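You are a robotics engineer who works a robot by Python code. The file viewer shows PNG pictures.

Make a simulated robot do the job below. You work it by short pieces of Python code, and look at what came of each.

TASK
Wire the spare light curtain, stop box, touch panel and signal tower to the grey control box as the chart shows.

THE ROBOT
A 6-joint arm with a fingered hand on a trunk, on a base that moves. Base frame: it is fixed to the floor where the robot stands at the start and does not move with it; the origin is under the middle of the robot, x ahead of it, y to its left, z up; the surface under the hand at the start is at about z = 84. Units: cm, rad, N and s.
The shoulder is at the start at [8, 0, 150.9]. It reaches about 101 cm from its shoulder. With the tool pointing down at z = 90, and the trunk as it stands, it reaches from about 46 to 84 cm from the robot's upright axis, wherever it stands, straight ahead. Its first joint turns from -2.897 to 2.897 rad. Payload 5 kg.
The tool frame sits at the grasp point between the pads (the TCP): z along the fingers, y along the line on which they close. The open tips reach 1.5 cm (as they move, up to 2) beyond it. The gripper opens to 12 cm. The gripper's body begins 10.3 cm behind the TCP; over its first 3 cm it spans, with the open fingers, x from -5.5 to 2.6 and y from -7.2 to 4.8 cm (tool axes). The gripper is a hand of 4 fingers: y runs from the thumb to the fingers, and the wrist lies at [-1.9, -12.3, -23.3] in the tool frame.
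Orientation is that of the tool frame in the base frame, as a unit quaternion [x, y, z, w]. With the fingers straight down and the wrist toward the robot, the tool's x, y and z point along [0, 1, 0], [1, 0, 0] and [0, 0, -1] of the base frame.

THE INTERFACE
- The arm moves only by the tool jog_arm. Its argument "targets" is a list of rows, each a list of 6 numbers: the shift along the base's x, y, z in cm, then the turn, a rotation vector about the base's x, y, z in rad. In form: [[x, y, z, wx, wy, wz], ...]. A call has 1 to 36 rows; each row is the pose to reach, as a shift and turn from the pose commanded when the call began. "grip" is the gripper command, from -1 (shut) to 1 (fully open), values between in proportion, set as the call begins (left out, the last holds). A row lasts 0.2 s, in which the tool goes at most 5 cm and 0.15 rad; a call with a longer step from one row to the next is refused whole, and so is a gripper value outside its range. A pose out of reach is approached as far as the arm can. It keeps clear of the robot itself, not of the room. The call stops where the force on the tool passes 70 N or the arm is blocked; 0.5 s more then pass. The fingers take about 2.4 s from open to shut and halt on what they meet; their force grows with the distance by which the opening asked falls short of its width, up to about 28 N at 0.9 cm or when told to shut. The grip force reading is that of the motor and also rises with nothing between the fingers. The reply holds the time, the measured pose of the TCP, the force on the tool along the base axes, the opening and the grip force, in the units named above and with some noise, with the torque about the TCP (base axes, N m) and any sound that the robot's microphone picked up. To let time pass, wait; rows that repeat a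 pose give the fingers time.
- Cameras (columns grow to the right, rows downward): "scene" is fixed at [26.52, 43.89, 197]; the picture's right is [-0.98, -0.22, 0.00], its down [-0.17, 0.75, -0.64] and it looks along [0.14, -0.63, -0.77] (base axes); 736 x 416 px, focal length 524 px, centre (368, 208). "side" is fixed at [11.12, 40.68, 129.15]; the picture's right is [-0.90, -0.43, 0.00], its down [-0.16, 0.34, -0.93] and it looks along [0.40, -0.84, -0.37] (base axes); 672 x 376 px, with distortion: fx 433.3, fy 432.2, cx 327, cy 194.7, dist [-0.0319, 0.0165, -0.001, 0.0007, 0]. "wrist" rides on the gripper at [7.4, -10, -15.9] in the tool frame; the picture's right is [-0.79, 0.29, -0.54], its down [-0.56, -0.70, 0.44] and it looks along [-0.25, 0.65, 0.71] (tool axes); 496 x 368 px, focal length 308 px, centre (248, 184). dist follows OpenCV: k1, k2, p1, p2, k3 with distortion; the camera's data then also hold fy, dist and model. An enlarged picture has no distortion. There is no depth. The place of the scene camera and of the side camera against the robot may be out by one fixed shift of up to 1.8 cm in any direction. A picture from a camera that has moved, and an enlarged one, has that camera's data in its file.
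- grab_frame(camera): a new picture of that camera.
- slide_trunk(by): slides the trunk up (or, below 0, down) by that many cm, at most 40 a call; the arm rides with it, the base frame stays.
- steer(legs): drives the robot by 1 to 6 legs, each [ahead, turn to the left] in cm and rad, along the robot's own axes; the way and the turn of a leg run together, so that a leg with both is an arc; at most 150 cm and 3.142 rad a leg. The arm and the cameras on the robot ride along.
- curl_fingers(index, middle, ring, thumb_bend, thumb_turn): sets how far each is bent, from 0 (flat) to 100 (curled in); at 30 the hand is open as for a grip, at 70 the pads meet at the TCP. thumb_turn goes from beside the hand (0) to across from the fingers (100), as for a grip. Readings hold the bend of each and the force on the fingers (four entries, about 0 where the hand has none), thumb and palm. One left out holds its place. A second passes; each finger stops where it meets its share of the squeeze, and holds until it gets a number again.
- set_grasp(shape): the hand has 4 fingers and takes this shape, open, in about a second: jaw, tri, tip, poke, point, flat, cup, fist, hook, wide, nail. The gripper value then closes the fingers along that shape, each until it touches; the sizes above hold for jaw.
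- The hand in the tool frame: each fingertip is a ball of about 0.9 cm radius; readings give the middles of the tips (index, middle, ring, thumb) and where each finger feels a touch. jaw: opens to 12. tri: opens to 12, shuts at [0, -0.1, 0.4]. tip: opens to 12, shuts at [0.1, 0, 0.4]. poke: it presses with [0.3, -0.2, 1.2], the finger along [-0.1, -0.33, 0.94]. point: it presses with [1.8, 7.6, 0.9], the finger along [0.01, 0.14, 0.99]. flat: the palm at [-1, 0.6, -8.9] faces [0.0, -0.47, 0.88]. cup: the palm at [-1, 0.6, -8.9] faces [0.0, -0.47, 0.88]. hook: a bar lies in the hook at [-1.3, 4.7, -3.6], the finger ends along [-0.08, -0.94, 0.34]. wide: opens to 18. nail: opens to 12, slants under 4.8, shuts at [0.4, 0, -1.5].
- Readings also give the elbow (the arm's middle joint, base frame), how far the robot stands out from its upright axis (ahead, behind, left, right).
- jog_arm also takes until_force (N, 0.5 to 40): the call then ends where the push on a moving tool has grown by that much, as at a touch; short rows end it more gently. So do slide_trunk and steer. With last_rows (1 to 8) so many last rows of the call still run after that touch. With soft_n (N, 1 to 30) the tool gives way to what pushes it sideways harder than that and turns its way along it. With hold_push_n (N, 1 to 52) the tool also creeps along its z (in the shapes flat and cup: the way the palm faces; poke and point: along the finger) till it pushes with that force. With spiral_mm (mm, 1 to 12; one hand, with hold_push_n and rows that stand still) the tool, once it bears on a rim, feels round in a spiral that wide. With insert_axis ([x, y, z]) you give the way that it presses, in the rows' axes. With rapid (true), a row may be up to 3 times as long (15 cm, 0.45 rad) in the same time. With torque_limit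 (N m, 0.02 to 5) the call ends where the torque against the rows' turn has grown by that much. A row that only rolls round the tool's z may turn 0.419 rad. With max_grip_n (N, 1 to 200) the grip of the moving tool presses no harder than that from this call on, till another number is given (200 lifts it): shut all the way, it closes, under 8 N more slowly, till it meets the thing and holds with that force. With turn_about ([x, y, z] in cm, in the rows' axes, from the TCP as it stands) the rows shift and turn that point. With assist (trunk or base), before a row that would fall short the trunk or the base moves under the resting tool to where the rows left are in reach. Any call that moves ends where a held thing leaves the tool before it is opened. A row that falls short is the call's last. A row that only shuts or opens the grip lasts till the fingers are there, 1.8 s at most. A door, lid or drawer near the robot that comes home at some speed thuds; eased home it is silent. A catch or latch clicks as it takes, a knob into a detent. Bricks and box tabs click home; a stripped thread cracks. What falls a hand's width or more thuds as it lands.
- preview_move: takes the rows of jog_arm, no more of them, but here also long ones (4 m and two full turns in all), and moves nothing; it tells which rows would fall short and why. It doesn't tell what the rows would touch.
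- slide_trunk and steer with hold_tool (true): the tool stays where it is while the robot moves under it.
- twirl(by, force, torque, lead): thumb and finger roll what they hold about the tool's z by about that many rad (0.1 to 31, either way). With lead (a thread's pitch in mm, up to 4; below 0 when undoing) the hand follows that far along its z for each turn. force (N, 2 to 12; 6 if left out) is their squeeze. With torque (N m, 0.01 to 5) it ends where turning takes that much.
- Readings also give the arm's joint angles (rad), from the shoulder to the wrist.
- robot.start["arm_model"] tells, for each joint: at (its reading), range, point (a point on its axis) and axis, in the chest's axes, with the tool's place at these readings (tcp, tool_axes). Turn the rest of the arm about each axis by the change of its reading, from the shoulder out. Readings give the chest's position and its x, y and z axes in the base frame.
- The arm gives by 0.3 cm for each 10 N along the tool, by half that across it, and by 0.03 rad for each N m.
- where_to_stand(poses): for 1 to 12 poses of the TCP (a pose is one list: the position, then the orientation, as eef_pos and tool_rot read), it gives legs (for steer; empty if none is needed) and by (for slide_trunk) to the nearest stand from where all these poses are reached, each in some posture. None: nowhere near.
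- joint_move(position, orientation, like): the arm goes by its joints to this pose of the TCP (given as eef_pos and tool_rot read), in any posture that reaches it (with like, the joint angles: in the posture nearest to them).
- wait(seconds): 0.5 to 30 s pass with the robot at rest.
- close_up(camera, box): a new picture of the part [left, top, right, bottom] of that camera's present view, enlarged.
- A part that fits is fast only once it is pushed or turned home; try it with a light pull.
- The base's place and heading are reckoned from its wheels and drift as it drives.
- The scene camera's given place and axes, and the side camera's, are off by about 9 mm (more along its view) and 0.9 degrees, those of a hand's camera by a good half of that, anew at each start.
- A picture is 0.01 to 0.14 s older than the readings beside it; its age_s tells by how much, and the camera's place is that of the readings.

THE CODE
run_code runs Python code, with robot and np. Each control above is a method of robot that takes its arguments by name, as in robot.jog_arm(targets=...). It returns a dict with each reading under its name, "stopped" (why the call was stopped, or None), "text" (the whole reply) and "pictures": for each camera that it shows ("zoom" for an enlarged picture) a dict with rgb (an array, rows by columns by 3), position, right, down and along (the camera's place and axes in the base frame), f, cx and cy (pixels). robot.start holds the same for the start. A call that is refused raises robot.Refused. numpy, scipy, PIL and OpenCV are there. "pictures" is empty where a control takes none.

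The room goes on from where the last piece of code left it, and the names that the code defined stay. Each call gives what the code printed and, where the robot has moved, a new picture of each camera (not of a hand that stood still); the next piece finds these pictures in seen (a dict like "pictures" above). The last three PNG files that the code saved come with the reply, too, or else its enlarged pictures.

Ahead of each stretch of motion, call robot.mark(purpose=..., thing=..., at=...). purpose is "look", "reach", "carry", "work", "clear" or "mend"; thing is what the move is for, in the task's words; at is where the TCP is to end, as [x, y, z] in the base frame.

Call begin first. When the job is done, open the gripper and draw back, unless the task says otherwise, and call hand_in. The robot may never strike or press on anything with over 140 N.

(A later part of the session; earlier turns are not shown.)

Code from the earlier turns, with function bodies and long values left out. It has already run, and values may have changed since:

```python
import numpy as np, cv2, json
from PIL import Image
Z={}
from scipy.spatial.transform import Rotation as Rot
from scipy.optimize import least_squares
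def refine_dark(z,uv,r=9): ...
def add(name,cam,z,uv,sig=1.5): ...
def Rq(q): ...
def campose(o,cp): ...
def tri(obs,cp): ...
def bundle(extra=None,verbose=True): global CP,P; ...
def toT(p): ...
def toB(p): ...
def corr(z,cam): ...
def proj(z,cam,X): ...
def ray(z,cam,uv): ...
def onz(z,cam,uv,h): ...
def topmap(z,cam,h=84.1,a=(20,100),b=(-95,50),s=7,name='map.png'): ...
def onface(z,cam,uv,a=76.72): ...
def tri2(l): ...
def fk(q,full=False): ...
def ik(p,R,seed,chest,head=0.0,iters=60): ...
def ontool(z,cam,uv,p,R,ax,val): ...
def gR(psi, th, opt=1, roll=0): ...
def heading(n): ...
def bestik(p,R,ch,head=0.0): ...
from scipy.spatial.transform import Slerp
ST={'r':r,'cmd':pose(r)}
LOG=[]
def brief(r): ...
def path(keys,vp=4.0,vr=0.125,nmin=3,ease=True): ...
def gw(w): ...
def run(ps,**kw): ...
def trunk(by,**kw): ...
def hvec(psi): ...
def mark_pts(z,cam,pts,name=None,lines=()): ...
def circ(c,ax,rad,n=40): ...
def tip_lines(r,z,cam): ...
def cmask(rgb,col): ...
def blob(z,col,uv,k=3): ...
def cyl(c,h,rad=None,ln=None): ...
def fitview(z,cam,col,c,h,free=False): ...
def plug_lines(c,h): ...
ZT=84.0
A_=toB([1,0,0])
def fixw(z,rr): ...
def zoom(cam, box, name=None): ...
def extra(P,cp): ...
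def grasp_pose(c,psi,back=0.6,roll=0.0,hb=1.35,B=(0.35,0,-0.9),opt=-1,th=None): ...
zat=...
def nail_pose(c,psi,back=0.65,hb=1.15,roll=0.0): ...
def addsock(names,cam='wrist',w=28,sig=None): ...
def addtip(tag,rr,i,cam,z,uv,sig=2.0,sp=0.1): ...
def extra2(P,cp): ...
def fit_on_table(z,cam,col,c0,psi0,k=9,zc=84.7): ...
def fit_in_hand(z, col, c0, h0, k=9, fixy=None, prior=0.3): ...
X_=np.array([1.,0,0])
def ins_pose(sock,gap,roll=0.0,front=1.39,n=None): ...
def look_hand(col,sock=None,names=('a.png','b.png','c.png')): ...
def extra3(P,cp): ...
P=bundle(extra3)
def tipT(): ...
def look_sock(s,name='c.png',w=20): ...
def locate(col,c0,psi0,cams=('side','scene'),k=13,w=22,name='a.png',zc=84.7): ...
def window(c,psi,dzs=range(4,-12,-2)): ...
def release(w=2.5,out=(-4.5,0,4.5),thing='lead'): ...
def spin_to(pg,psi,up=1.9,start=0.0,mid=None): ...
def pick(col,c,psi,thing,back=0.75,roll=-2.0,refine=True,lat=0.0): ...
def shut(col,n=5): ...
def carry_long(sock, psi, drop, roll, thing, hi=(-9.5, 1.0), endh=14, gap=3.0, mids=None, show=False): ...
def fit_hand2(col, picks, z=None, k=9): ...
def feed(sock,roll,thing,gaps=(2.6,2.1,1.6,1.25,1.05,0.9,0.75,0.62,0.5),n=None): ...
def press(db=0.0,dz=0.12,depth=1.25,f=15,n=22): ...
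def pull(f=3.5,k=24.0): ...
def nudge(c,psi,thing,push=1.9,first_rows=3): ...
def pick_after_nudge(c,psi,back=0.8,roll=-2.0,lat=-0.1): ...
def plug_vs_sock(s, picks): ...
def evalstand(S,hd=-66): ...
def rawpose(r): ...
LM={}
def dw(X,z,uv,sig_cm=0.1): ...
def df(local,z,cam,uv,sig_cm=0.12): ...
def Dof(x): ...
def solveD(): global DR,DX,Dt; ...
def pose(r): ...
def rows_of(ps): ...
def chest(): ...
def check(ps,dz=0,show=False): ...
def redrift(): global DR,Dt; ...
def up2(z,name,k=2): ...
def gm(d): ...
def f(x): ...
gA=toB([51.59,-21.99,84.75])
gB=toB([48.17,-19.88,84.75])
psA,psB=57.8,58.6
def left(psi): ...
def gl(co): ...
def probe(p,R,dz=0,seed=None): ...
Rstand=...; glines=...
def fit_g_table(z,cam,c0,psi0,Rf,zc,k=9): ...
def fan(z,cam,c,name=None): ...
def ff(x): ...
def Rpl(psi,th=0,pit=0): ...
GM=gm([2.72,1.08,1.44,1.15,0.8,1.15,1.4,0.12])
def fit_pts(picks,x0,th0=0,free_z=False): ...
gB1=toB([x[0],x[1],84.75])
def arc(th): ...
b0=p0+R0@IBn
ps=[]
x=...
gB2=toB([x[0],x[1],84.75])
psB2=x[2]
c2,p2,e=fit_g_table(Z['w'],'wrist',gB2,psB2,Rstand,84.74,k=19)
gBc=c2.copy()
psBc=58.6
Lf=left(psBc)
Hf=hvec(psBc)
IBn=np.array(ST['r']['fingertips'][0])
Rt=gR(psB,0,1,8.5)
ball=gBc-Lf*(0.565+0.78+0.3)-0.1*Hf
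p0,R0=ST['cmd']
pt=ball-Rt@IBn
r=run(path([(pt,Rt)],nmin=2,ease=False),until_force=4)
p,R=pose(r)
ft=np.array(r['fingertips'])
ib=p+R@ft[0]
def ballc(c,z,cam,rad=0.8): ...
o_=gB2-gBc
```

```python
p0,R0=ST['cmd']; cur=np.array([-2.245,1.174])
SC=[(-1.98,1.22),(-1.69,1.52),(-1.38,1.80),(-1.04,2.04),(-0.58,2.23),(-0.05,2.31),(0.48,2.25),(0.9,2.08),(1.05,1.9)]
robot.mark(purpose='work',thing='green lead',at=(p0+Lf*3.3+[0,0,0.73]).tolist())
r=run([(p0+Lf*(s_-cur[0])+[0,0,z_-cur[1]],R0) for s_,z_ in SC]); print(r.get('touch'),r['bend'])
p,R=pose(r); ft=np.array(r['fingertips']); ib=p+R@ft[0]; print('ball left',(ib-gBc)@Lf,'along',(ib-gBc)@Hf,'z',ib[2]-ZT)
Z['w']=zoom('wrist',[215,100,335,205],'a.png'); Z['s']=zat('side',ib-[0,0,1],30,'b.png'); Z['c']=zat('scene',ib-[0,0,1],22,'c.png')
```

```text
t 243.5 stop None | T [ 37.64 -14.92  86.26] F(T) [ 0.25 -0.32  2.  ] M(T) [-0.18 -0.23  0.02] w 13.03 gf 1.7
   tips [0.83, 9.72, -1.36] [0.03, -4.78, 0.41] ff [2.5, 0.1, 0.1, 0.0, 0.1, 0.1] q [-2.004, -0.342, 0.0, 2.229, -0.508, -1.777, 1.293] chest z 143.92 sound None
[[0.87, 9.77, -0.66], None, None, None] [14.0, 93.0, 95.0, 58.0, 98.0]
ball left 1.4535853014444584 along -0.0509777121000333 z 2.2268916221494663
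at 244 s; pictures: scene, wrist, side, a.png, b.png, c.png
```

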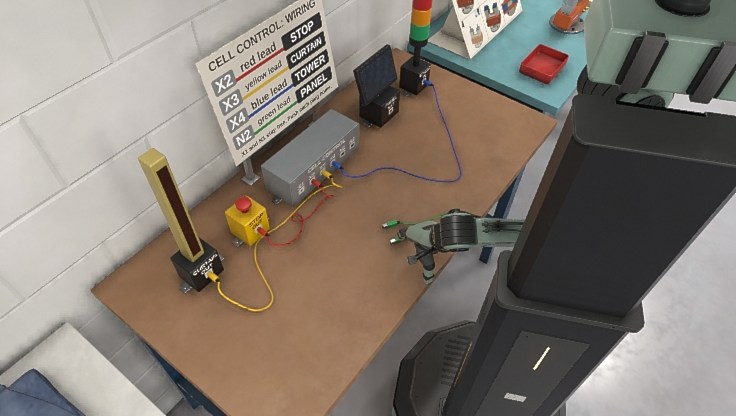

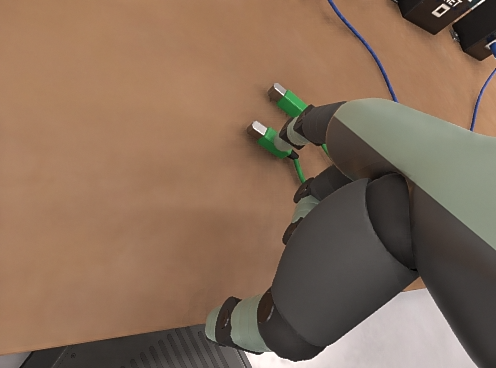

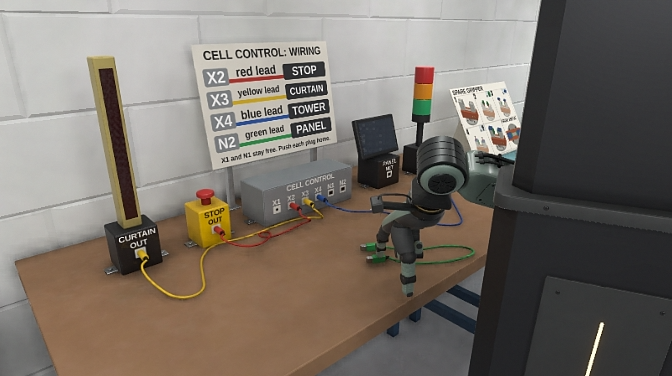

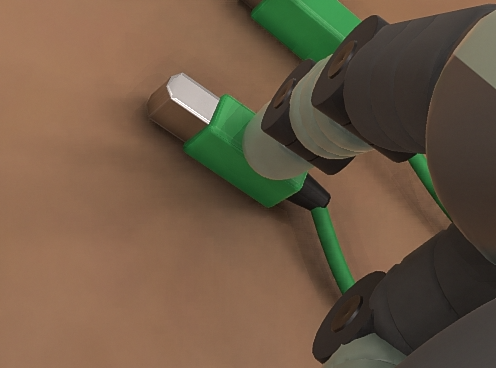

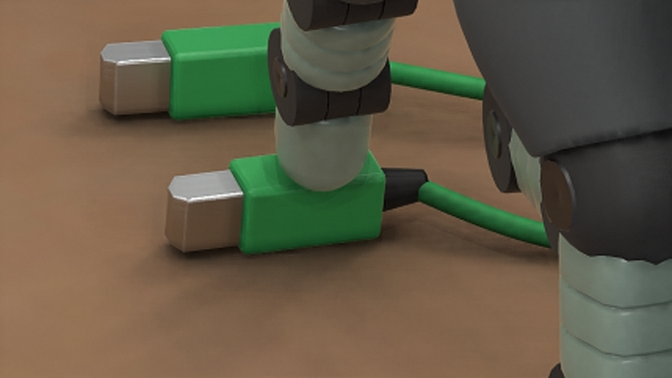

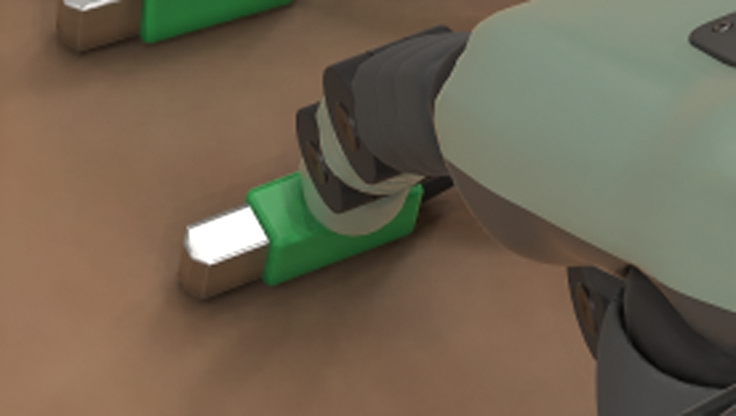

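```python
x=fit_pts([(Z['s'],'side',GM[i],uv) for i,uv in ((0,(230,161)),(2,(385,172)),(3,(245,196)),(4,(241,255)),(5,(380,236)),(6,(184,207)),(7,(183,252)))]+[(Z['c'],'scene',GM[i],uv) for i,uv in ((0,(247,191)),(2,(423,191)),(3,(272,247)),(4,(266,287)),(5,(416,231)),(6,(208,268)),(7,(203,299)))],[46.8,-19.2,58],th0=-10)
gB3=toB([x[0],x[1],x[4]]); print('left',(gB3-gB)@Lf,'along',(gB3-gB)@hvec(psB))
z0=robot.start['pictures']['side']['rgb']; a=cv2.resize(z0[215:285,350:490],None,fx=5,fy=5,interpolation=cv2.INTER_CUBIC)
ims=[a]
for r_ in LOG[-5:]:
    if 'side' in r_['pictures']: ims.append(cv2.resize(r_['pictures']['side']['rgb'][215:285,350:490],None,fx=5,fy=5,interpolation=cv2.INTER_CUBIC)); print(r_['time'])
print(len(ims))
while len(ims)<6: ims.append(a*0)
Image.fromarray(np.vstack([np.hstack(ims[i:i+2]) for i in (0,2,4)])).save('a.png')
```

```text
plug [ 47.08 -19.13  62.49  -7.09  84.81] res 0.028
left 1.3197159218196777 along 0.06863664487225983
1
at 244 s; pictures: a.png
```

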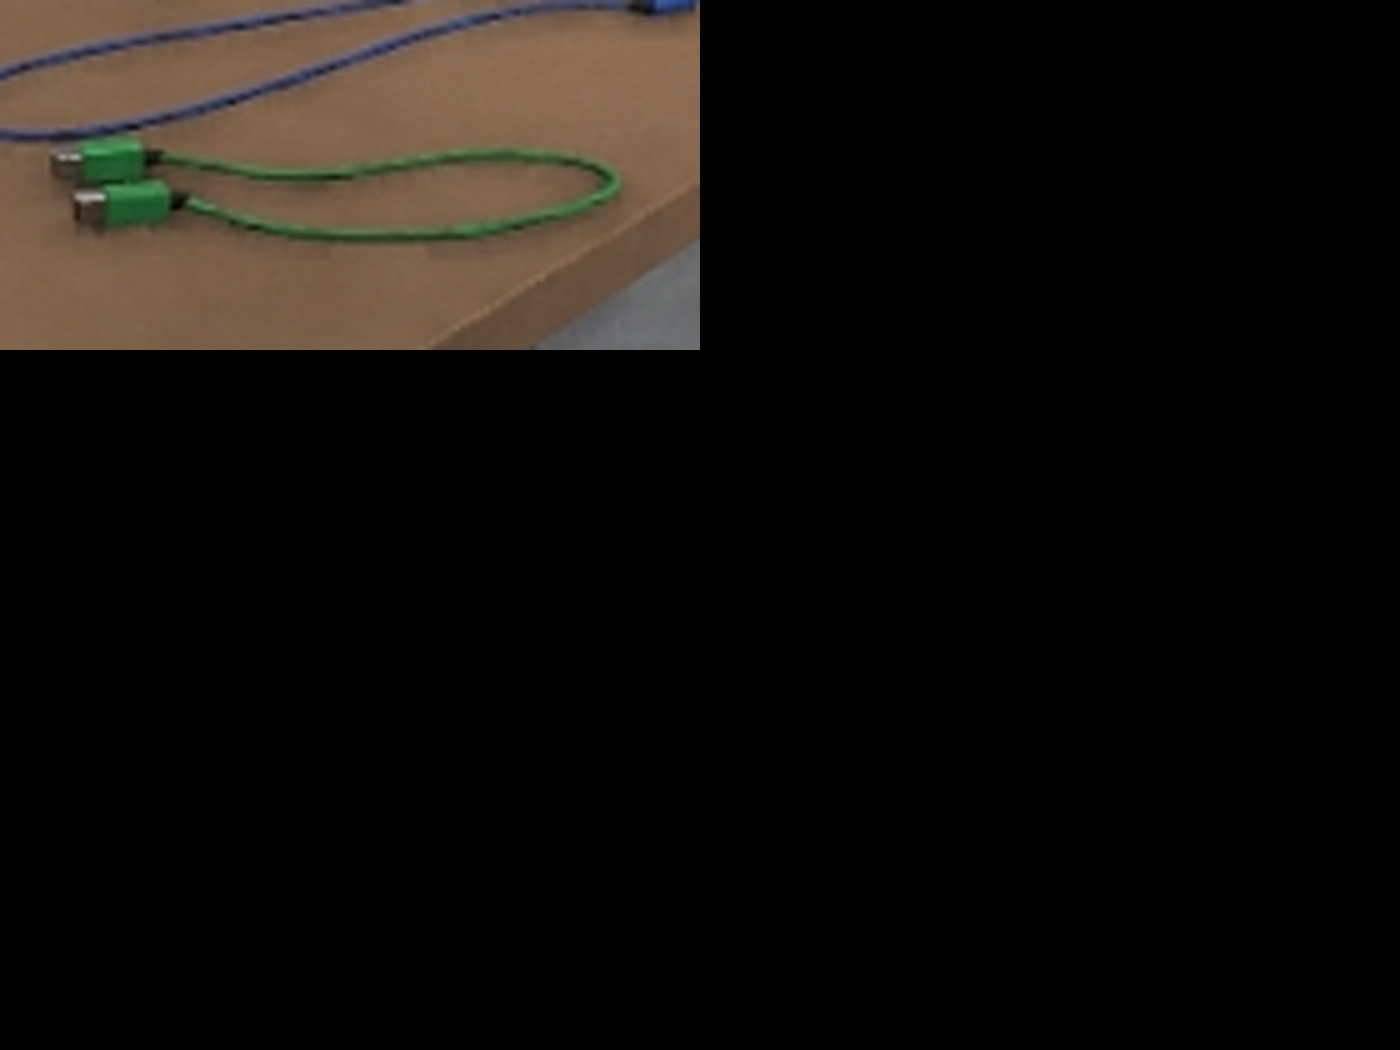

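```python
gAc=gA-0.24*hvec(psA)-0.15*left(psA); LfA=left(psA); HfA=hvec(psA)
p0,R0=ST['cmd']; IBn=np.array([0.88,9.62,-1.18]); Rt=gR(psA,0,1,10)
b0=p0+R0@IBn; print((b0-gAc)@LfA,b0[2]-ZT)
def bp(s_,z_,R_=None,al=-0.1):
    R_=Rt if R_ is None else R_; b=gAc+LfA*s_+HfA*al; b[2]=ZT+z_; return b-R_@IBn,R_
s0=(b0-gAc)@LfA
ps=[bp(s0-0.05,2.45,R0),bp(s0-0.7,2.7,R0),bp(4.2,2.6),bp(3.4,2.15),bp(3.1,1.8)]
robot.mark(purpose='mend',thing='green lead',at=ps[-1][0].tolist())
r=run(ps); print(r.get('touch'),r['bend'])
p,R=pose(r); ft=np.array(r['fingertips']); ib=p+R@ft[0]; print('ball left',(ib-gAc)@LfA,'along',(ib-gAc)@HfA,'z',ib[2]-ZT,'cmd-actual',toT(ST['cmd'][0]-p))
Z['w']=zoom('wrist',[215,90,335,195]); Z['s']=zat('side',ib,26); Z['c']=zat('scene',ib,20)
mark_pts(Z['w'],'wrist',[ib],'a.png',[ballc(ib,Z['w'],'wrist')]+glines(gAc,Rstand(psA)))
o_=gA-gAc
mark_pts(Z['s'],'side',[ib+o_],'b.png',[ballc(ib+o_,Z['s'],'side')])
mark_pts(Z['c'],'scene',[ib+o_],'c.png',[ballc(ib+o_,Z['c'],'scene')])
```

```text
6.1304421670710605 2.017208255030198
t 245.0 stop None | T [ 40.27 -16.34  86.23] F(T) [-0.42 -0.29  0.7 ] M(T) [-0.01 -0.01  0.  ] w 12.88 gf 0.1
   tips [0.91, 9.59, -1.17] [0.03, -4.78, 0.41] ff [0.0, 0.0, 0.1, 0.0, 0.0, 0.1] q [-1.855, -0.302, 0.0, 2.21, -0.457, -1.752, 1.171] chest z 143.92 sound None
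None [15.0, 93.0, 95.0, 58.0, 98.0]
ball left 3.0933496219735064 along -0.08297470904472327 z 1.6647412045337546 cmd-actual [-0.02  0.05  0.08]
at 245 s; pictures: scene, wrist, side, a.png, b.png, c.png
```

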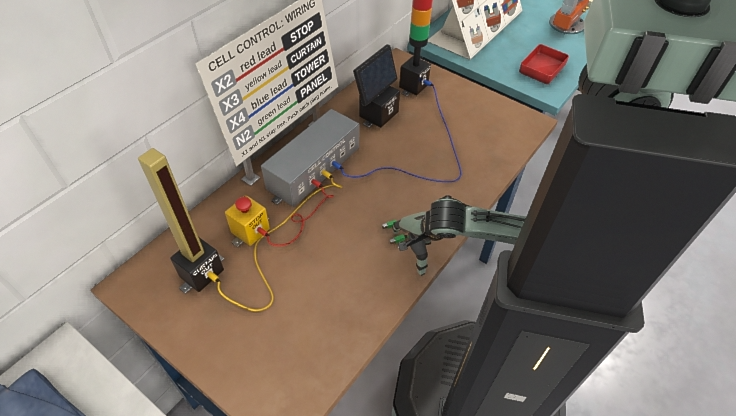

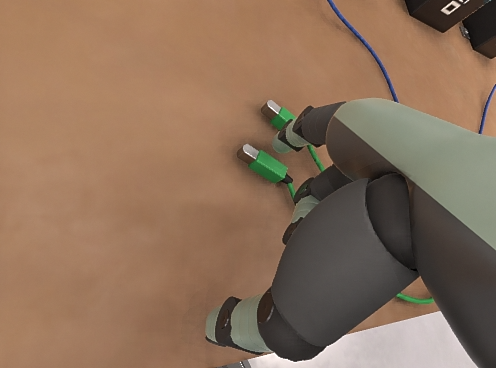

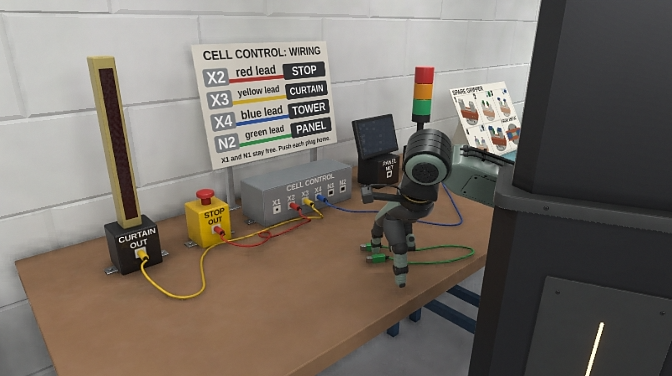

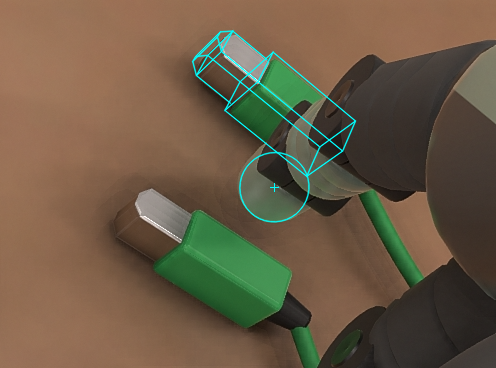

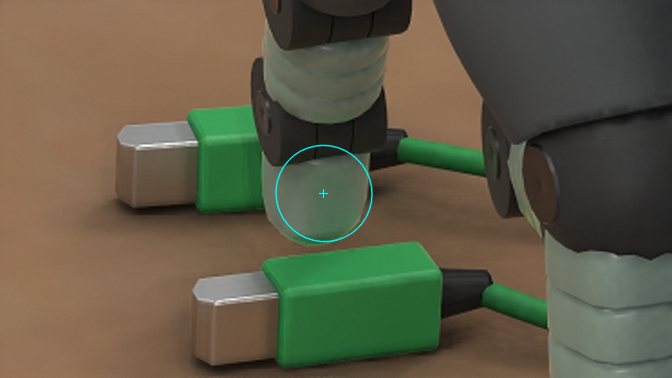

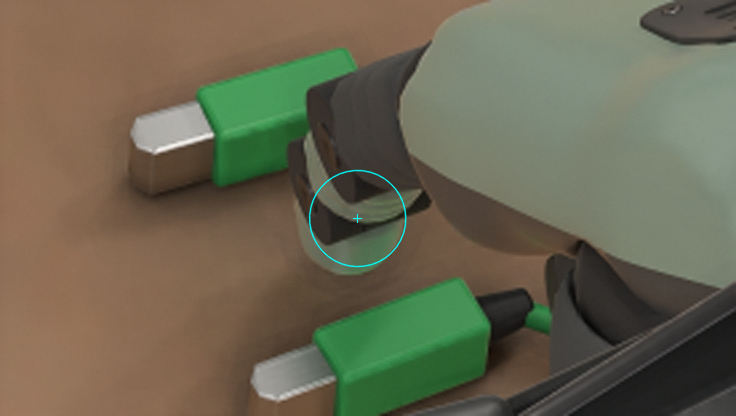

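```python
p0,R0=ST['cmd']
robot.mark(purpose='work',thing='green lead',at=(p0-4.6*LfA+[0,0,0.38]).tolist())
r=run([(p0-LfA*s_+[0,0,z_],R0) for s_,z_ in ((2.4,0.24),(4.6,0.38))]); print(r.get('touch'),r['bend'],r.get('heard'))
p,R=pose(r); ft=np.array(r['fingertips']); ib=p+R@ft[0]; print('ball left',(ib-gAc)@LfA,'along',(ib-gAc)@HfA,'z',ib[2]-ZT)
Z['w']=zoom('wrist',[215,100,345,215],'a.png'); Z['s']=zat('side',ib-[0,0,1],30,'b.png'); Z['c']=zat('scene',ib-[0,0,1],22,'c.png')
```

```text
t 245.9 stop None | T [ 44.32 -18.64  86.66] F(T) [0.31 0.03 0.5 ] M(T) [-0.01 -0.03 -0.01] w 12.87 gf 0.0
   tips [0.91, 9.59, -1.17] [0.03, -4.78, 0.41] ff [0.0, 0.0, 0.0, 0.0, 0.0, 0.0] q [-1.686, -0.255, 0.0, 2.187, -0.424, -1.707, 1.016] chest z 143.87 sound None
None [15.0, 93.0, 95.0, 58.0, 98.0] None
ball left -1.555338260205599 along 0.12412008461484389 z 2.1089936223217336
at 246 s; pictures: scene, wrist, side, a.png, b.png, c.png
```

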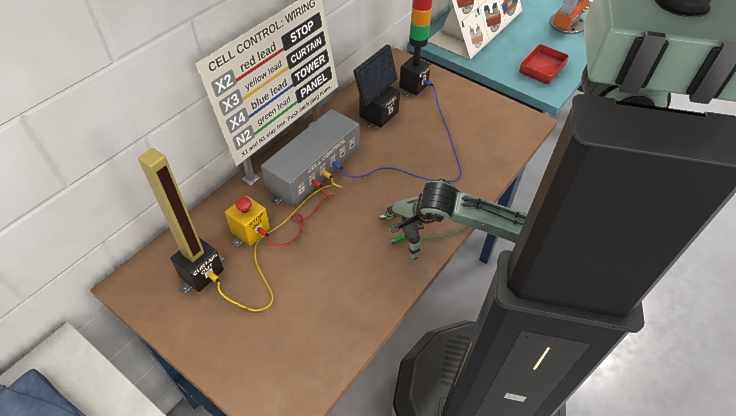

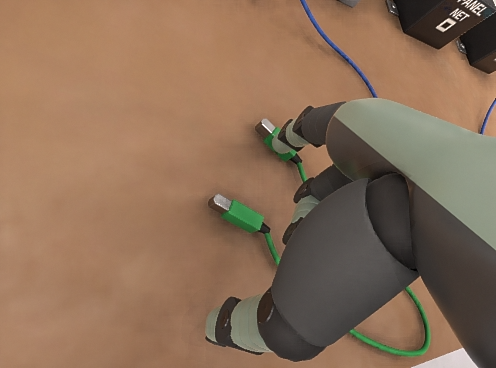

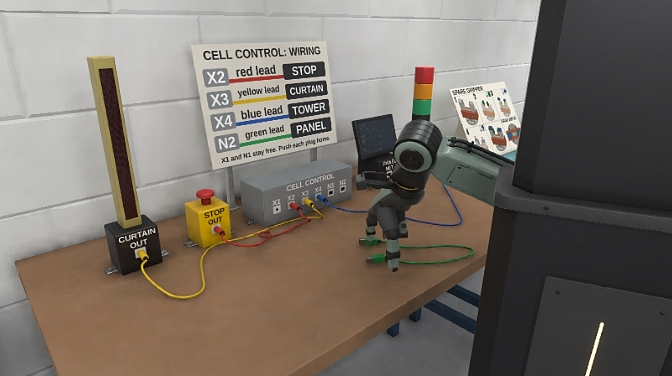

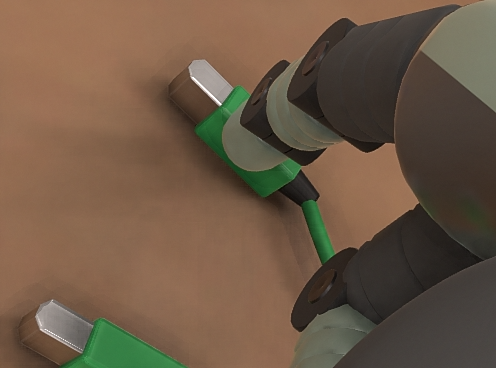

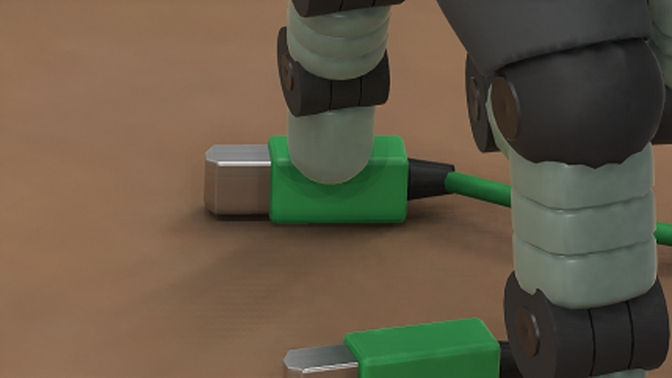

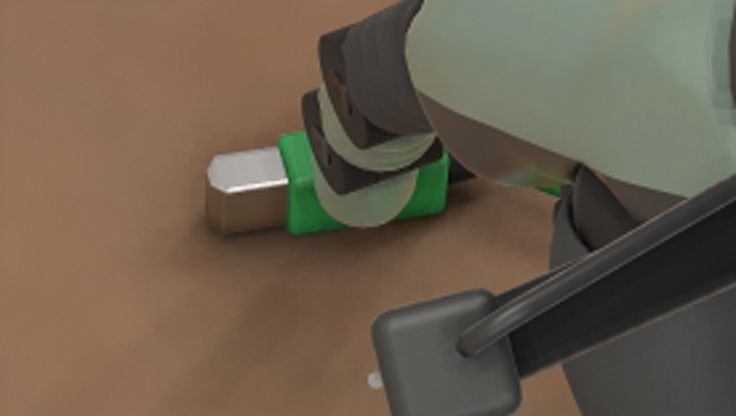

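```python
r=ST['r']; p,R=pose(r); ft=np.array(r['fingertips']); ib=p+R@ft[0]
Z['w']=zoom('wrist',[255,85,385,182]); up2(Z['w'],'a.png')
Z['s']=zat('side',p+R@np.array([0,4,-5]),60); up2(Z['s'],'b.png')
Z['c']=zat('scene',p+R@np.array([0,4,-5]),44); up2(Z['c'],'c.png')
```

```text
at 246 s; pictures: a.png, b.png, c.png
```

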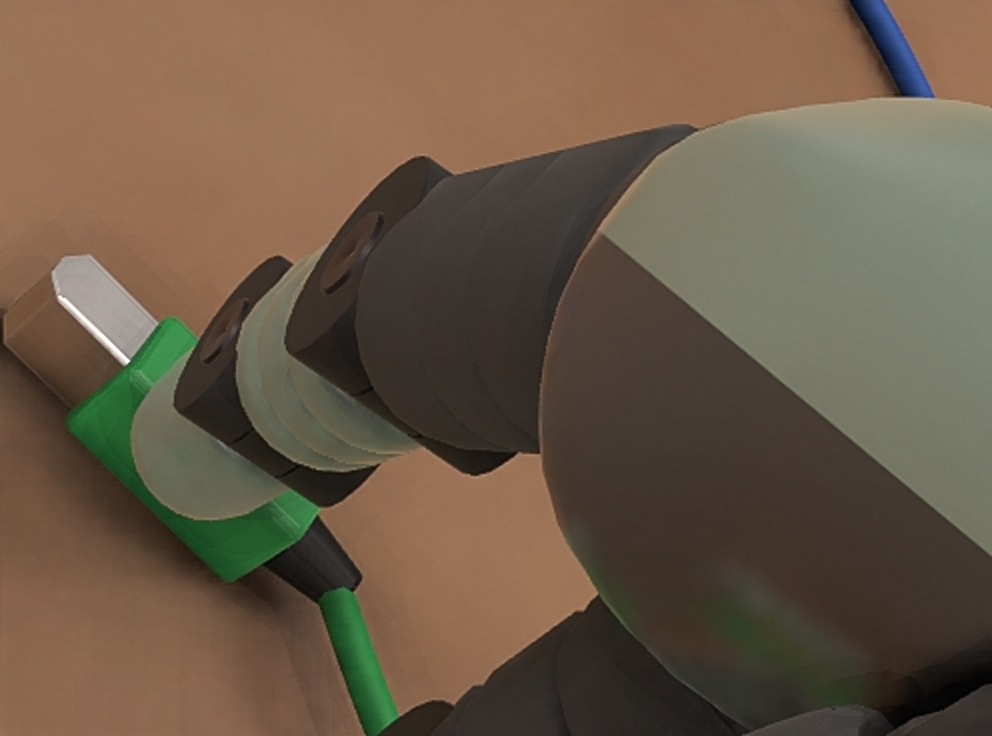

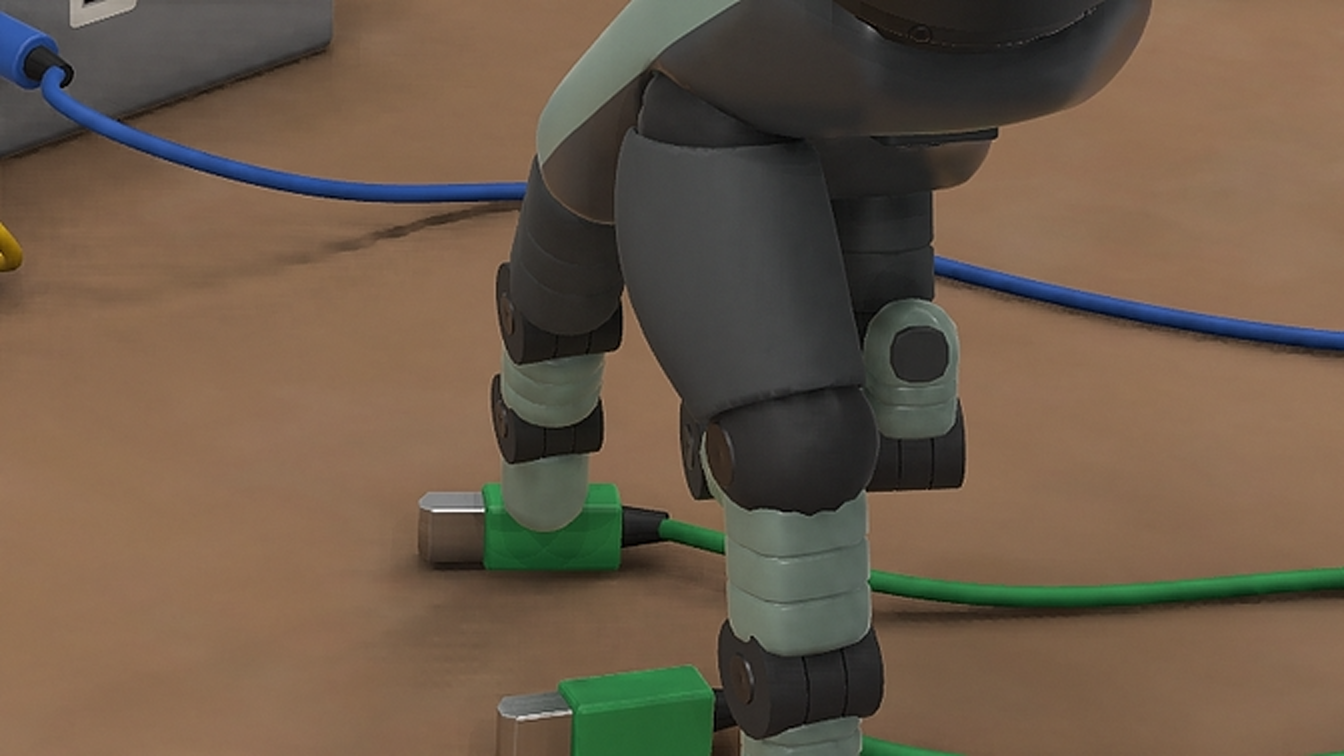

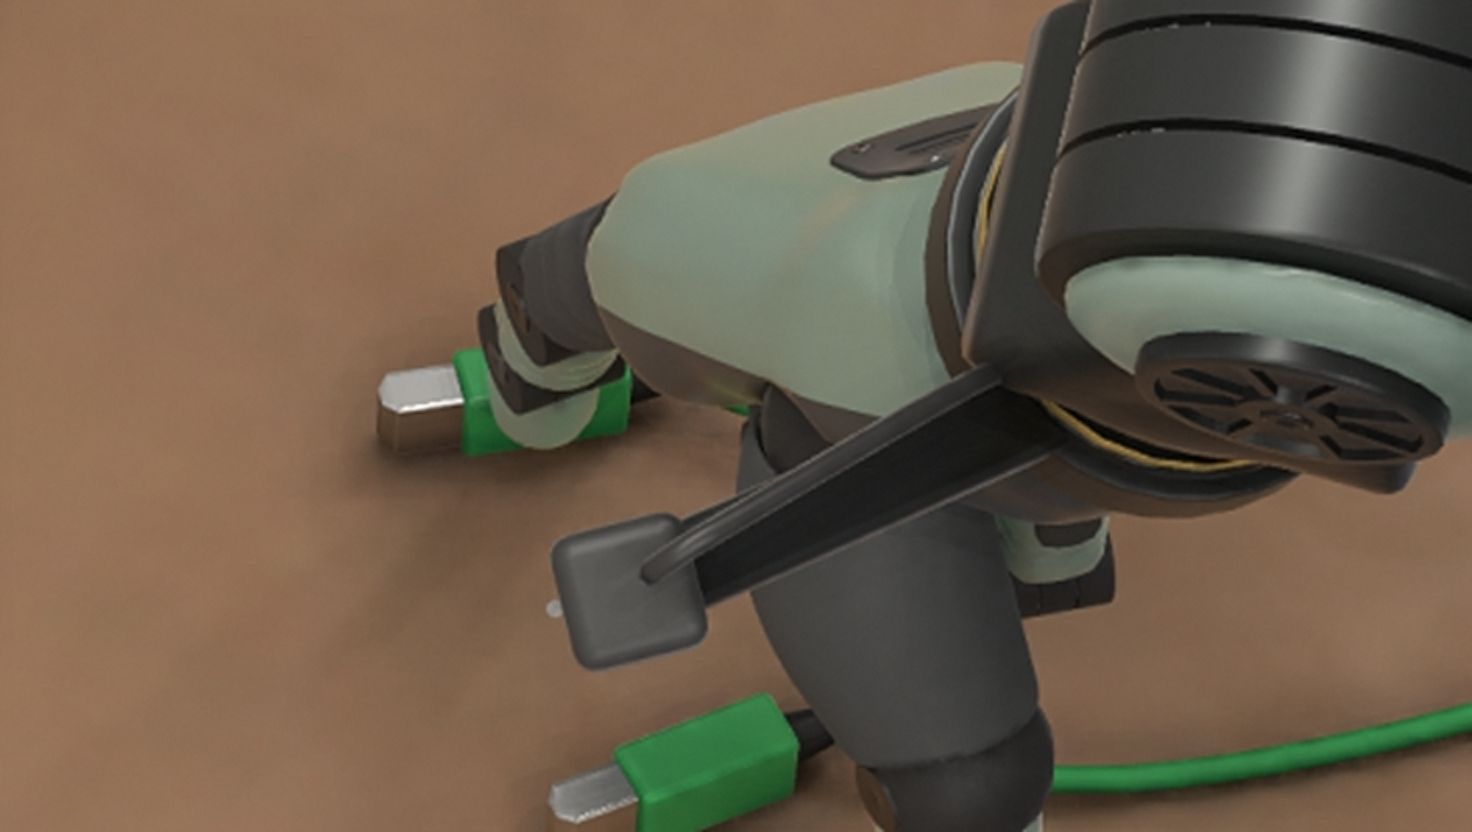

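```python
o_=gA-gAc
def tri_tool(uvw,uvs,uvc):
    def f(x):
        X=p+R@x
        return np.r_[(proj(Z['w'],'wrist',X)[0]-np.array(uvw)/2)/40,(proj(Z['s'],'side',X+o_)[0]-np.array(uvs)/2)/27,(proj(Z['c'],'scene',X+o_)[0]-np.array(uvc)/2)/27]
    s=least_squares(f,[1.5,8,-3]); return s.x,s.fun.round(2)
print('ball',tri_tool((212,440),(545,487),(545,400)),ft[0])
print('DIP',tri_tool((226,330),(500,414),(494,358)))
print('PIP',tri_tool((352,252),(507,317),(514,305)))
def on_x(z,uv,x):
    o,d=ray(z,'wrist',uv); o=R.T@(o-p); d=R.T@d; return o+d*(x-o[0])/d[0]
z45=zoom('wrist',[235,130,335,225])
for nm,uv in (('DIP45',(184,192)),('PIP45',(268,85))):
    print(nm,[on_x(z45,uv,x).round(2) for x in (0.9,1.2,1.5,1.8)])
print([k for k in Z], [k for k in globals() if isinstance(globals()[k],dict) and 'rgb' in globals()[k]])
```

```text
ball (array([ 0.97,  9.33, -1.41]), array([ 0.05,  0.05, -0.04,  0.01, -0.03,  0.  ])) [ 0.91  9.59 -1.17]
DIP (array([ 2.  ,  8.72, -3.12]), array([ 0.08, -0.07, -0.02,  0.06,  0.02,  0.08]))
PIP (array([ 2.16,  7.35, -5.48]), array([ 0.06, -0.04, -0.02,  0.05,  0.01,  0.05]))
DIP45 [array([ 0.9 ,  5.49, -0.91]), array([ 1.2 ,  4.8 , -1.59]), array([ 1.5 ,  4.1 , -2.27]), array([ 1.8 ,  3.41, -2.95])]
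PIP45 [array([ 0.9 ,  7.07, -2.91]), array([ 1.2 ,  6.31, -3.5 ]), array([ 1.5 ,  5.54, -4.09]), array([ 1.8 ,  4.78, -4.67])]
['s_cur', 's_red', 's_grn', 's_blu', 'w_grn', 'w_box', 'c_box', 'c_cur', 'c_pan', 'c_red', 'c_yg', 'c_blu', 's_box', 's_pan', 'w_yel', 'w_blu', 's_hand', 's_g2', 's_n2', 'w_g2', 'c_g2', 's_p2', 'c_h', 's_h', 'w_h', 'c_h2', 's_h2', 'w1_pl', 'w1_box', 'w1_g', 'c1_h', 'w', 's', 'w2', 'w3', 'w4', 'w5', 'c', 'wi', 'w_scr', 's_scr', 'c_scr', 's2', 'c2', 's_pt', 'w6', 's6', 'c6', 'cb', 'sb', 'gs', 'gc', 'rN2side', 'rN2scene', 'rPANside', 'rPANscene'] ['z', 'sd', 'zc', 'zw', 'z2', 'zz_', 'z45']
at 246 s; pictures: 446_zoom.png
```

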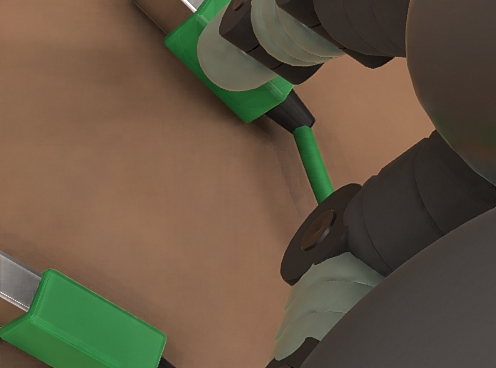

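```python
def pframe(tb,ib,th):
    m=np.array(ib,float)-np.array(tb,float); m/=np.linalg.norm(m); h=X_-m*(m@X_); h/=np.linalg.norm(h); d=np.cross(h,m); t=np.radians(th)
    h2=h*np.cos(t)+d*np.sin(t); return np.stack([h2,m,np.cross(h2,m)],1)      # tool-frame columns: plug axis, thumb->index, down at pickup
def Wframe(psi,roll):
    h=hvec(psi); dn=np.array([0,0,-1.]); return Rot.from_rotvec(h*np.radians(roll)).as_matrix()@np.stack([h,np.cross(dn,h),dn],1)
tb_,ib_=np.array([0.3,-2.24,-1.61]),np.array([0.8,0.05,-0.3])
HANDPTS={'cam':([7.4,-10,-15.9],1.8),'wrist':([-1.9,-12.3,-23.3],6),'MCP':([1.6,3.5,-8.3],1.4),'PIP':([1.0,3.5,-3.5],1.2),'ringMCP':([-4.4,3.5,-8.8],1.5),'ringPIP':([-3.8,3.2,-4],1.1),'thDIP':([0.2,-3.8,-2.85],1.15),'thMCP':([0.2,-5.2,-6.2],1.4),'thBase':([0.6,-4,-11],2.3)}
def show_pts(p_,R_): print('    ',{k:toT(p_+R_@np.array(v[0])).round(1).tolist() for k,v in HANDPTS.items()})
def probe2(keys,dz=0,shift=(0,0,0)):
    ch,hd=chest(); ch=ch+toB(shift); q=np.array(ST['r']['joint angles']); p0,R0=ST['cmd']; out=[]
    for p_,R_ in keys:
        sl=Slerp([0,1],Rot.from_matrix([R0,R_])); w=0
        for t in np.linspace(0.1,1,10): q,e=ik(p0+(p_-p0)*t,sl(t).as_matrix(),q,ch+[0,0,dz],hd); w=max(w,e)
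        out.append((q.round(2),round(w,2),round(e,2))); p0,R0=p_,R_
    return out
gB4=toB([47.2,-19.2,84.75]); gA4=toB([53.5,-23.2,84.75])
for th in (10,20):
    F=pframe(tb_,ib_,th); mid=(tb_+ib_)/2; cT=mid+F@np.array([0.8,0,0.35])
    def pp(c,psi,roll): R_=Wframe(psi,roll)@F.T; return c-R_@cT,R_
    K={'B':pp(gB4,61,0),'A':pp(gA4,50,0),'N2':pp(P['N2']-1.39*A_,0,90),'PAN':pp(P['PAN']-1.39*A_,0,90)}
    print('th',th)
    for k in K: print(' ',k); show_pts(*K[k])
    for dz in (0,6,12):
        for a_,b_ in (('B','N2'),('A','PAN')): print(' dz',dz,a_,b_,probe2([K[a_],K[b_]],dz))
for k in ('B','A'): print(k,robot.preview_move(targets=rows_of([(K[k][0]+[0,0,3],K[k][1]),K[k]]))['text'][:330])
print({k:toT(v).round(1) for k,v in LM.items()} if isinstance(LM,dict) else LM); print({k:toT(v).round(1) for k,v in P.items()})
```

```text
th 10
  B
     {'cam': [38.7, -6.4, 95.2], 'wrist': [28.1, -10.6, 99.0], 'MCP': [47.0, -20.6, 93.8], 'PIP': [48.8, -22.0, 89.5], 'ringMCP': [43.0, -25.1, 93.2], 'ringPIP': [45.4, -25.3, 89.0], 'thDIP': [44.0, -18.1, 85.4], 'thMCP': [41.6, -16.6, 87.7], 'thBase': [40.4, -16.2, 92.5]}
  A
     {'cam': [47.7, -9.0, 95.2], 'wrist': [36.4, -11.1, 99.0], 'MCP': [53.0, -24.6, 93.8], 'PIP': [54.6, -26.2, 89.5], 'ringMCP': [48.2, -28.2, 93.2], 'ringPIP': [50.5, -28.9, 89.0], 'thDIP': [50.6, -21.5, 85.4], 'thMCP': [48.5, -19.6, 87.7], 'thBase': [47.4, -19.0, 92.5]}
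  N2
     {'cam': [82.5, -46.9, 101.7], 'wrist': [73.6, -50.7, 109.0], 'MCP': [74.0, -45.5, 87.6], 'PIP': [73.7, -41.2, 85.3], 'ringMCP': [68.1, -44.9, 88.9], 'ringPIP': [69.1, -40.7, 86.7], 'thDIP': [74.7, -37.2, 91.4], 'thMCP': [74.9, -39.4, 94.2], 'thBase': [74.7, -44.2, 95.5]}
  PAN
     {'cam': [82.5, -66.7, 101.7], 'wrist': [73.6, -70.5, 109.0], 'MCP': [74.0, -65.3, 87.6], 'PIP': [73.8, -61.0, 85.3], 'ringMCP': [68.2, -64.7, 88.9], 'ringPIP': [69.2, -60.5, 86.7], 'thDIP': [74.8, -57.0, 91.4], 'thMCP': [75.0, -59.2, 94.2], 'thBase': [74.8, -64.0, 95.5]}
 dz 0 B N2 [(array([-2.07, -0.34,  0.  ,  1.87, -1.14, -1.55,  1.79]), np.float64(0.0), np.float64(0.0)), (array([-0.79,  0.71,  0.  ,  0.79,  0.38, -1.74,  1.47]), np.float64(0.01), np.float64(0.0))]
 dz 0 A PAN [(array([-1.83, -0.21,  0.  ,  1.77, -1.14, -1.51,  1.75]), np.float64(0.0), np.float64(0.0)), (array([-0.53,  1.1 ,  0.  ,  0.03,  0.28, -1.46,  1.12]), np.float64(4.51), np.float64(4.51))]
 dz 6 B N2 [(array([-2.07, -0.3 ,  0.  ,  1.67, -1.15, -1.48,  1.95]), np.float64(0.0), np.float64(0.0)), (array([-0.79,  0.86,  0.  ,  0.3 ,  0.37, -1.42,  1.34]), np.float64(0.01), np.float64(0.01))]
 dz 6 A PAN [(array([-1.83, -0.18,  0.  ,  1.56, -1.15, -1.44,  1.91]), np.float64(0.0), np.float64(0.0)), (array([-0.53,  0.9 ,  0.  ,  0.33,  0.27, -1.54,  1.15]), np.float64(7.12), np.float64(7.12))]
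 dz 12 B N2 [(array([-2.07, -0.24,  0.  ,  1.43, -1.17, -1.41,  2.11]), np.float64(0.0), np.float64(0.0)), (array([-0.79,  0.91,  0.  ,  0.03,  0.38, -1.21,  1.28]), np.float64(3.18), np.float64(3.18))]
 dz 12 A PAN [(array([-1.83, -0.12,  0.  ,  1.32, -1.18, -1.37,  2.08]), np.float64(0.0), np.float64(0.0)), (array([-0.53,  0.8 ,  0.  ,  0.41,  0.26, -1.5 ,  1.15]), np.float64(9.7), np.float64(9.7))]
th 20
  B
     {'cam': [37.8, -8.0, 96.4], 'wrist': [26.9, -12.7, 98.6], 'MCP': [46.3, -22.0, 93.6], 'PIP': [48.5, -22.6, 89.3], 'ringMCP': [42.4, -26.2, 92.0], 'ringPIP': [45.1, -25.8, 88.0], 'thDIP': [44.0, -18.2, 85.5], 'thMCP': [41.4, -17.0, 87.7], 'thBase': [39.8, -17.3, 92.4]}
  A
     {'cam': [46.4, -10.4, 96.4], 'wrist': [34.8, -12.9, 98.6], 'MCP': [52.1, -25.7, 93.6], 'PIP': [54.1, -26.8, 89.3], 'ringMCP': [47.4, -29.2, 92.0], 'ringPIP': [50.2, -29.3, 88.0], 'thDIP': [50.6, -21.6, 85.5], 'thMCP': [48.2, -20.0, 87.7], 'thBase': [46.6, -19.9, 92.4]}
  N2
     {'cam': [80.6, -48.1, 101.7], 'wrist': [71.2, -50.3, 109.0], 'MCP': [72.5, -45.3, 87.6], 'PIP': [72.9, -41.0, 85.3], 'ringMCP': [66.8, -43.7, 88.9], 'ringPIP': [68.5, -39.7, 86.7], 'thDIP': [74.7, -37.2, 91.4], 'thMCP': [74.4, -39.5, 94.2], 'thBase': [73.4, -44.2, 95.5]}
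  PAN
     {'cam': [80.6, -67.9, 101.7], 'wrist': [71.2, -70.1, 109.0], 'MCP': [72.5, -65.1, 87.6], 'PIP': [73.0, -60.8, 85.3], 'ringMCP': [66.9, -63.5, 88.9], 'ringPIP': [68.6, -59.5, 86.7], 'thDIP': [74.7, -57.0, 91.4], 'thMCP': [74.5, -59.2, 94.2], 'thBase': [73.5, -63.9, 95.5]}
 dz 0 B N2 [(array([-2.06, -0.4 ,  0.  ,  1.9 , -1.13, -1.45,  1.97]), np.float64(0.0), np.float64(0.0)), (array([-0.78,  0.61,  0.  ,  0.96,  0.41, -1.74,  1.65]), np.float64(0.01), np.float64(0.0))]
 dz 0 A PAN [(array([-1.81, -0.27,  0.  ,  1.81, -1.13, -1.42,  1.91]), np.float64(0.0), np.float64(0.0)), (array([-0.51,  1.03,  0.  ,  0.17,  0.34, -1.47,  1.27]), np.float64(2.93), np.float64(2.93))]
 dz 6 B N2 [(array([-2.06, -0.36,  0.  ,  1.69, -1.16, -1.38,  2.13]), np.float64(0.0), np.float64(0.0)), (array([-0.78,  0.67,  0.  ,  0.68,  0.41, -1.54,  1.56]), np.float64(0.01), np.float64(0.0))]
 dz 6 A PAN [(array([-1.81, -0.23,  0.  ,  1.6 , -1.16, -1.34,  2.08]), np.float64(0.0), np.float64(0.0)), (array([-0.52,  0.81,  0.  ,  0.49,  0.33, -1.52,  1.32]), np.float64(4.69), np.float64(4.69))]
 dz 12 B N2 [(array([-2.06, -0.29,  0.  ,  1.45, -1.19, -1.31,  2.29]), np.float64(0.0), np.float64(0.0)), (array([-0.78,  0.84,  0.  ,  0.15,  0.43, -1.21,  1.42]), np.float64(1.73), np.float64(1.73))]
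 dz 12 A PAN [(array([-1.81, -0.17,  0.  ,  1.35, -1.2 , -1.27,  2.25]), np.float64(0.0), np.float64(0.0)), (array([-0.51,  0.95,  0.  ,  0.05,  0.32, -1.27,  1.23]), np.float64(8.24), np.float64(8.24))]
B every row is in reach
fingertips at the last pose, as now bent (base frame): [[37.0, -46.6, 89.8], [30.9, -37.3, 88.7], [28.5, -37.6, 88.6], [33.5, -34.8, 82.3]]
A every row is in reach
fingertips at the last pose, as now bent (base frame): [[39.0, -53.1, 89.8], [34.9, -42.9, 88.7], [32.5, -42.7, 88.6], [37.9, -40.8, 82.3]]
{'pscr': array([ 81.4, -50.1,  84.7]), 'bTFR': array([ 76.9, -40. ,  94. ]), 'pTFL': array([ 77.2, -51.8,  92.8]), 'pTFR': array([ 77. , -61. ,  92.9])}
{'CUR': array([76.6, 19.8, 88.1]), 'N1': array([ 76.7, -32. ,  88.1]), 'N2': array([ 76.7, -36.5,  88.1]), 'PAN': array([ 76.8, -56.3,  88.1]), 'STOP': array([76.7,  2.8, 88.1]), 'TOW': array([ 76.9, -75.3,  88.1]), 'X1': array([ 76.7, -14. ,  88.1]), 'X2': array([ 76.7, -18.5,  88.1]), 'X3': array([ 76.7, -23. ,  88.1]), 'X4': array([ 76.7, -27.5,  88.1]), 'bAb': array([ 48.9, -55.7,  84.8]), 'bAc': array([ 48.2, -58.2,  84.7]), 'bAt': array([ 47.5, -60.3,  84.7]), 'bBb': array([ 45.2, -54.5,  84.8]), 'bBc': array([ 44.5, -56.9,  84.7]), 'bBt': array([ 43.7, -59. ,  84.8]), 'bTFL': array([ 76.9, -10.5,  93.9]), 'bTFR': array([ 77. , -40.1,  93.8]), 'bTRL': array([ 87.5, -10.4,  93.9]), 'brF': array([79.2, 26.2, 84.5]), 'brR': array([81.4, 26.3, 84.5]), 'gAb': array([ 50.2, -23.9,  84.8]), 'gBb': array([ 46.8, -21.8,  84.8]), 'h1b': array([69.6, 19.8, 88.2]), 'h1f': array([73.3, 19.9, 88.1]), 'h1r': array([70.5, 19.8, 88.2]), 'h1t': array([74.3, 19.9, 88.1]), 'idx0': array([ 41.9, -43.9, 109.9]), 'idx1': array([59.9, -5.2, 88.3]), 'idx2': array([51.7, -1.4, 86.8]), 'rAb': array([45.1, 13.8, 84.8]),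 'rAc': array([43.4, 12. , 84.7]), 'rAt': array([41.8, 10.4, 84.7]), 'rBb': array([42.4, 16.6, 84.7]), 'rBc': array([40.6, 14.9, 84.7]), 'rBt': array([38.9, 13.3, 84.8]), 'scr': array([80.3, 25.3, 84.8]), 'thb0': array([ 29.7, -50.3, 109.9]), 'thb2': array([55.6, -2.9, 87. ]), 'yA2b': array([58.7,  2.2, 85.3]), 'yA2c': array([57.8, -0. , 84.8]), 'yA2t': array([56.4, -1.8, 84.7]), 'yAb': array([58.6, -2. , 84.7]), 'yAc': array([57.6, -4.1, 84.7]), 'yAt': array([56.7, -6.2, 84.7]), 'yBb': array([54.8, -0.3, 84.8]), 'yBc': array([53.9, -2.5, 84.7]), 'yBf': array([53.3, -3.8, 84.7]), 'yBt': array([53. , -4.6, 84.7]), 'X2a': array([ 76.7, -18.5,  88.2]), 'X4a': array([ 76.7, -27.5,  88.2]), 'TOWa': array([ 76.9, -75.3,  88.1])}
at 246 s; pictures: scene, wrist, side
```

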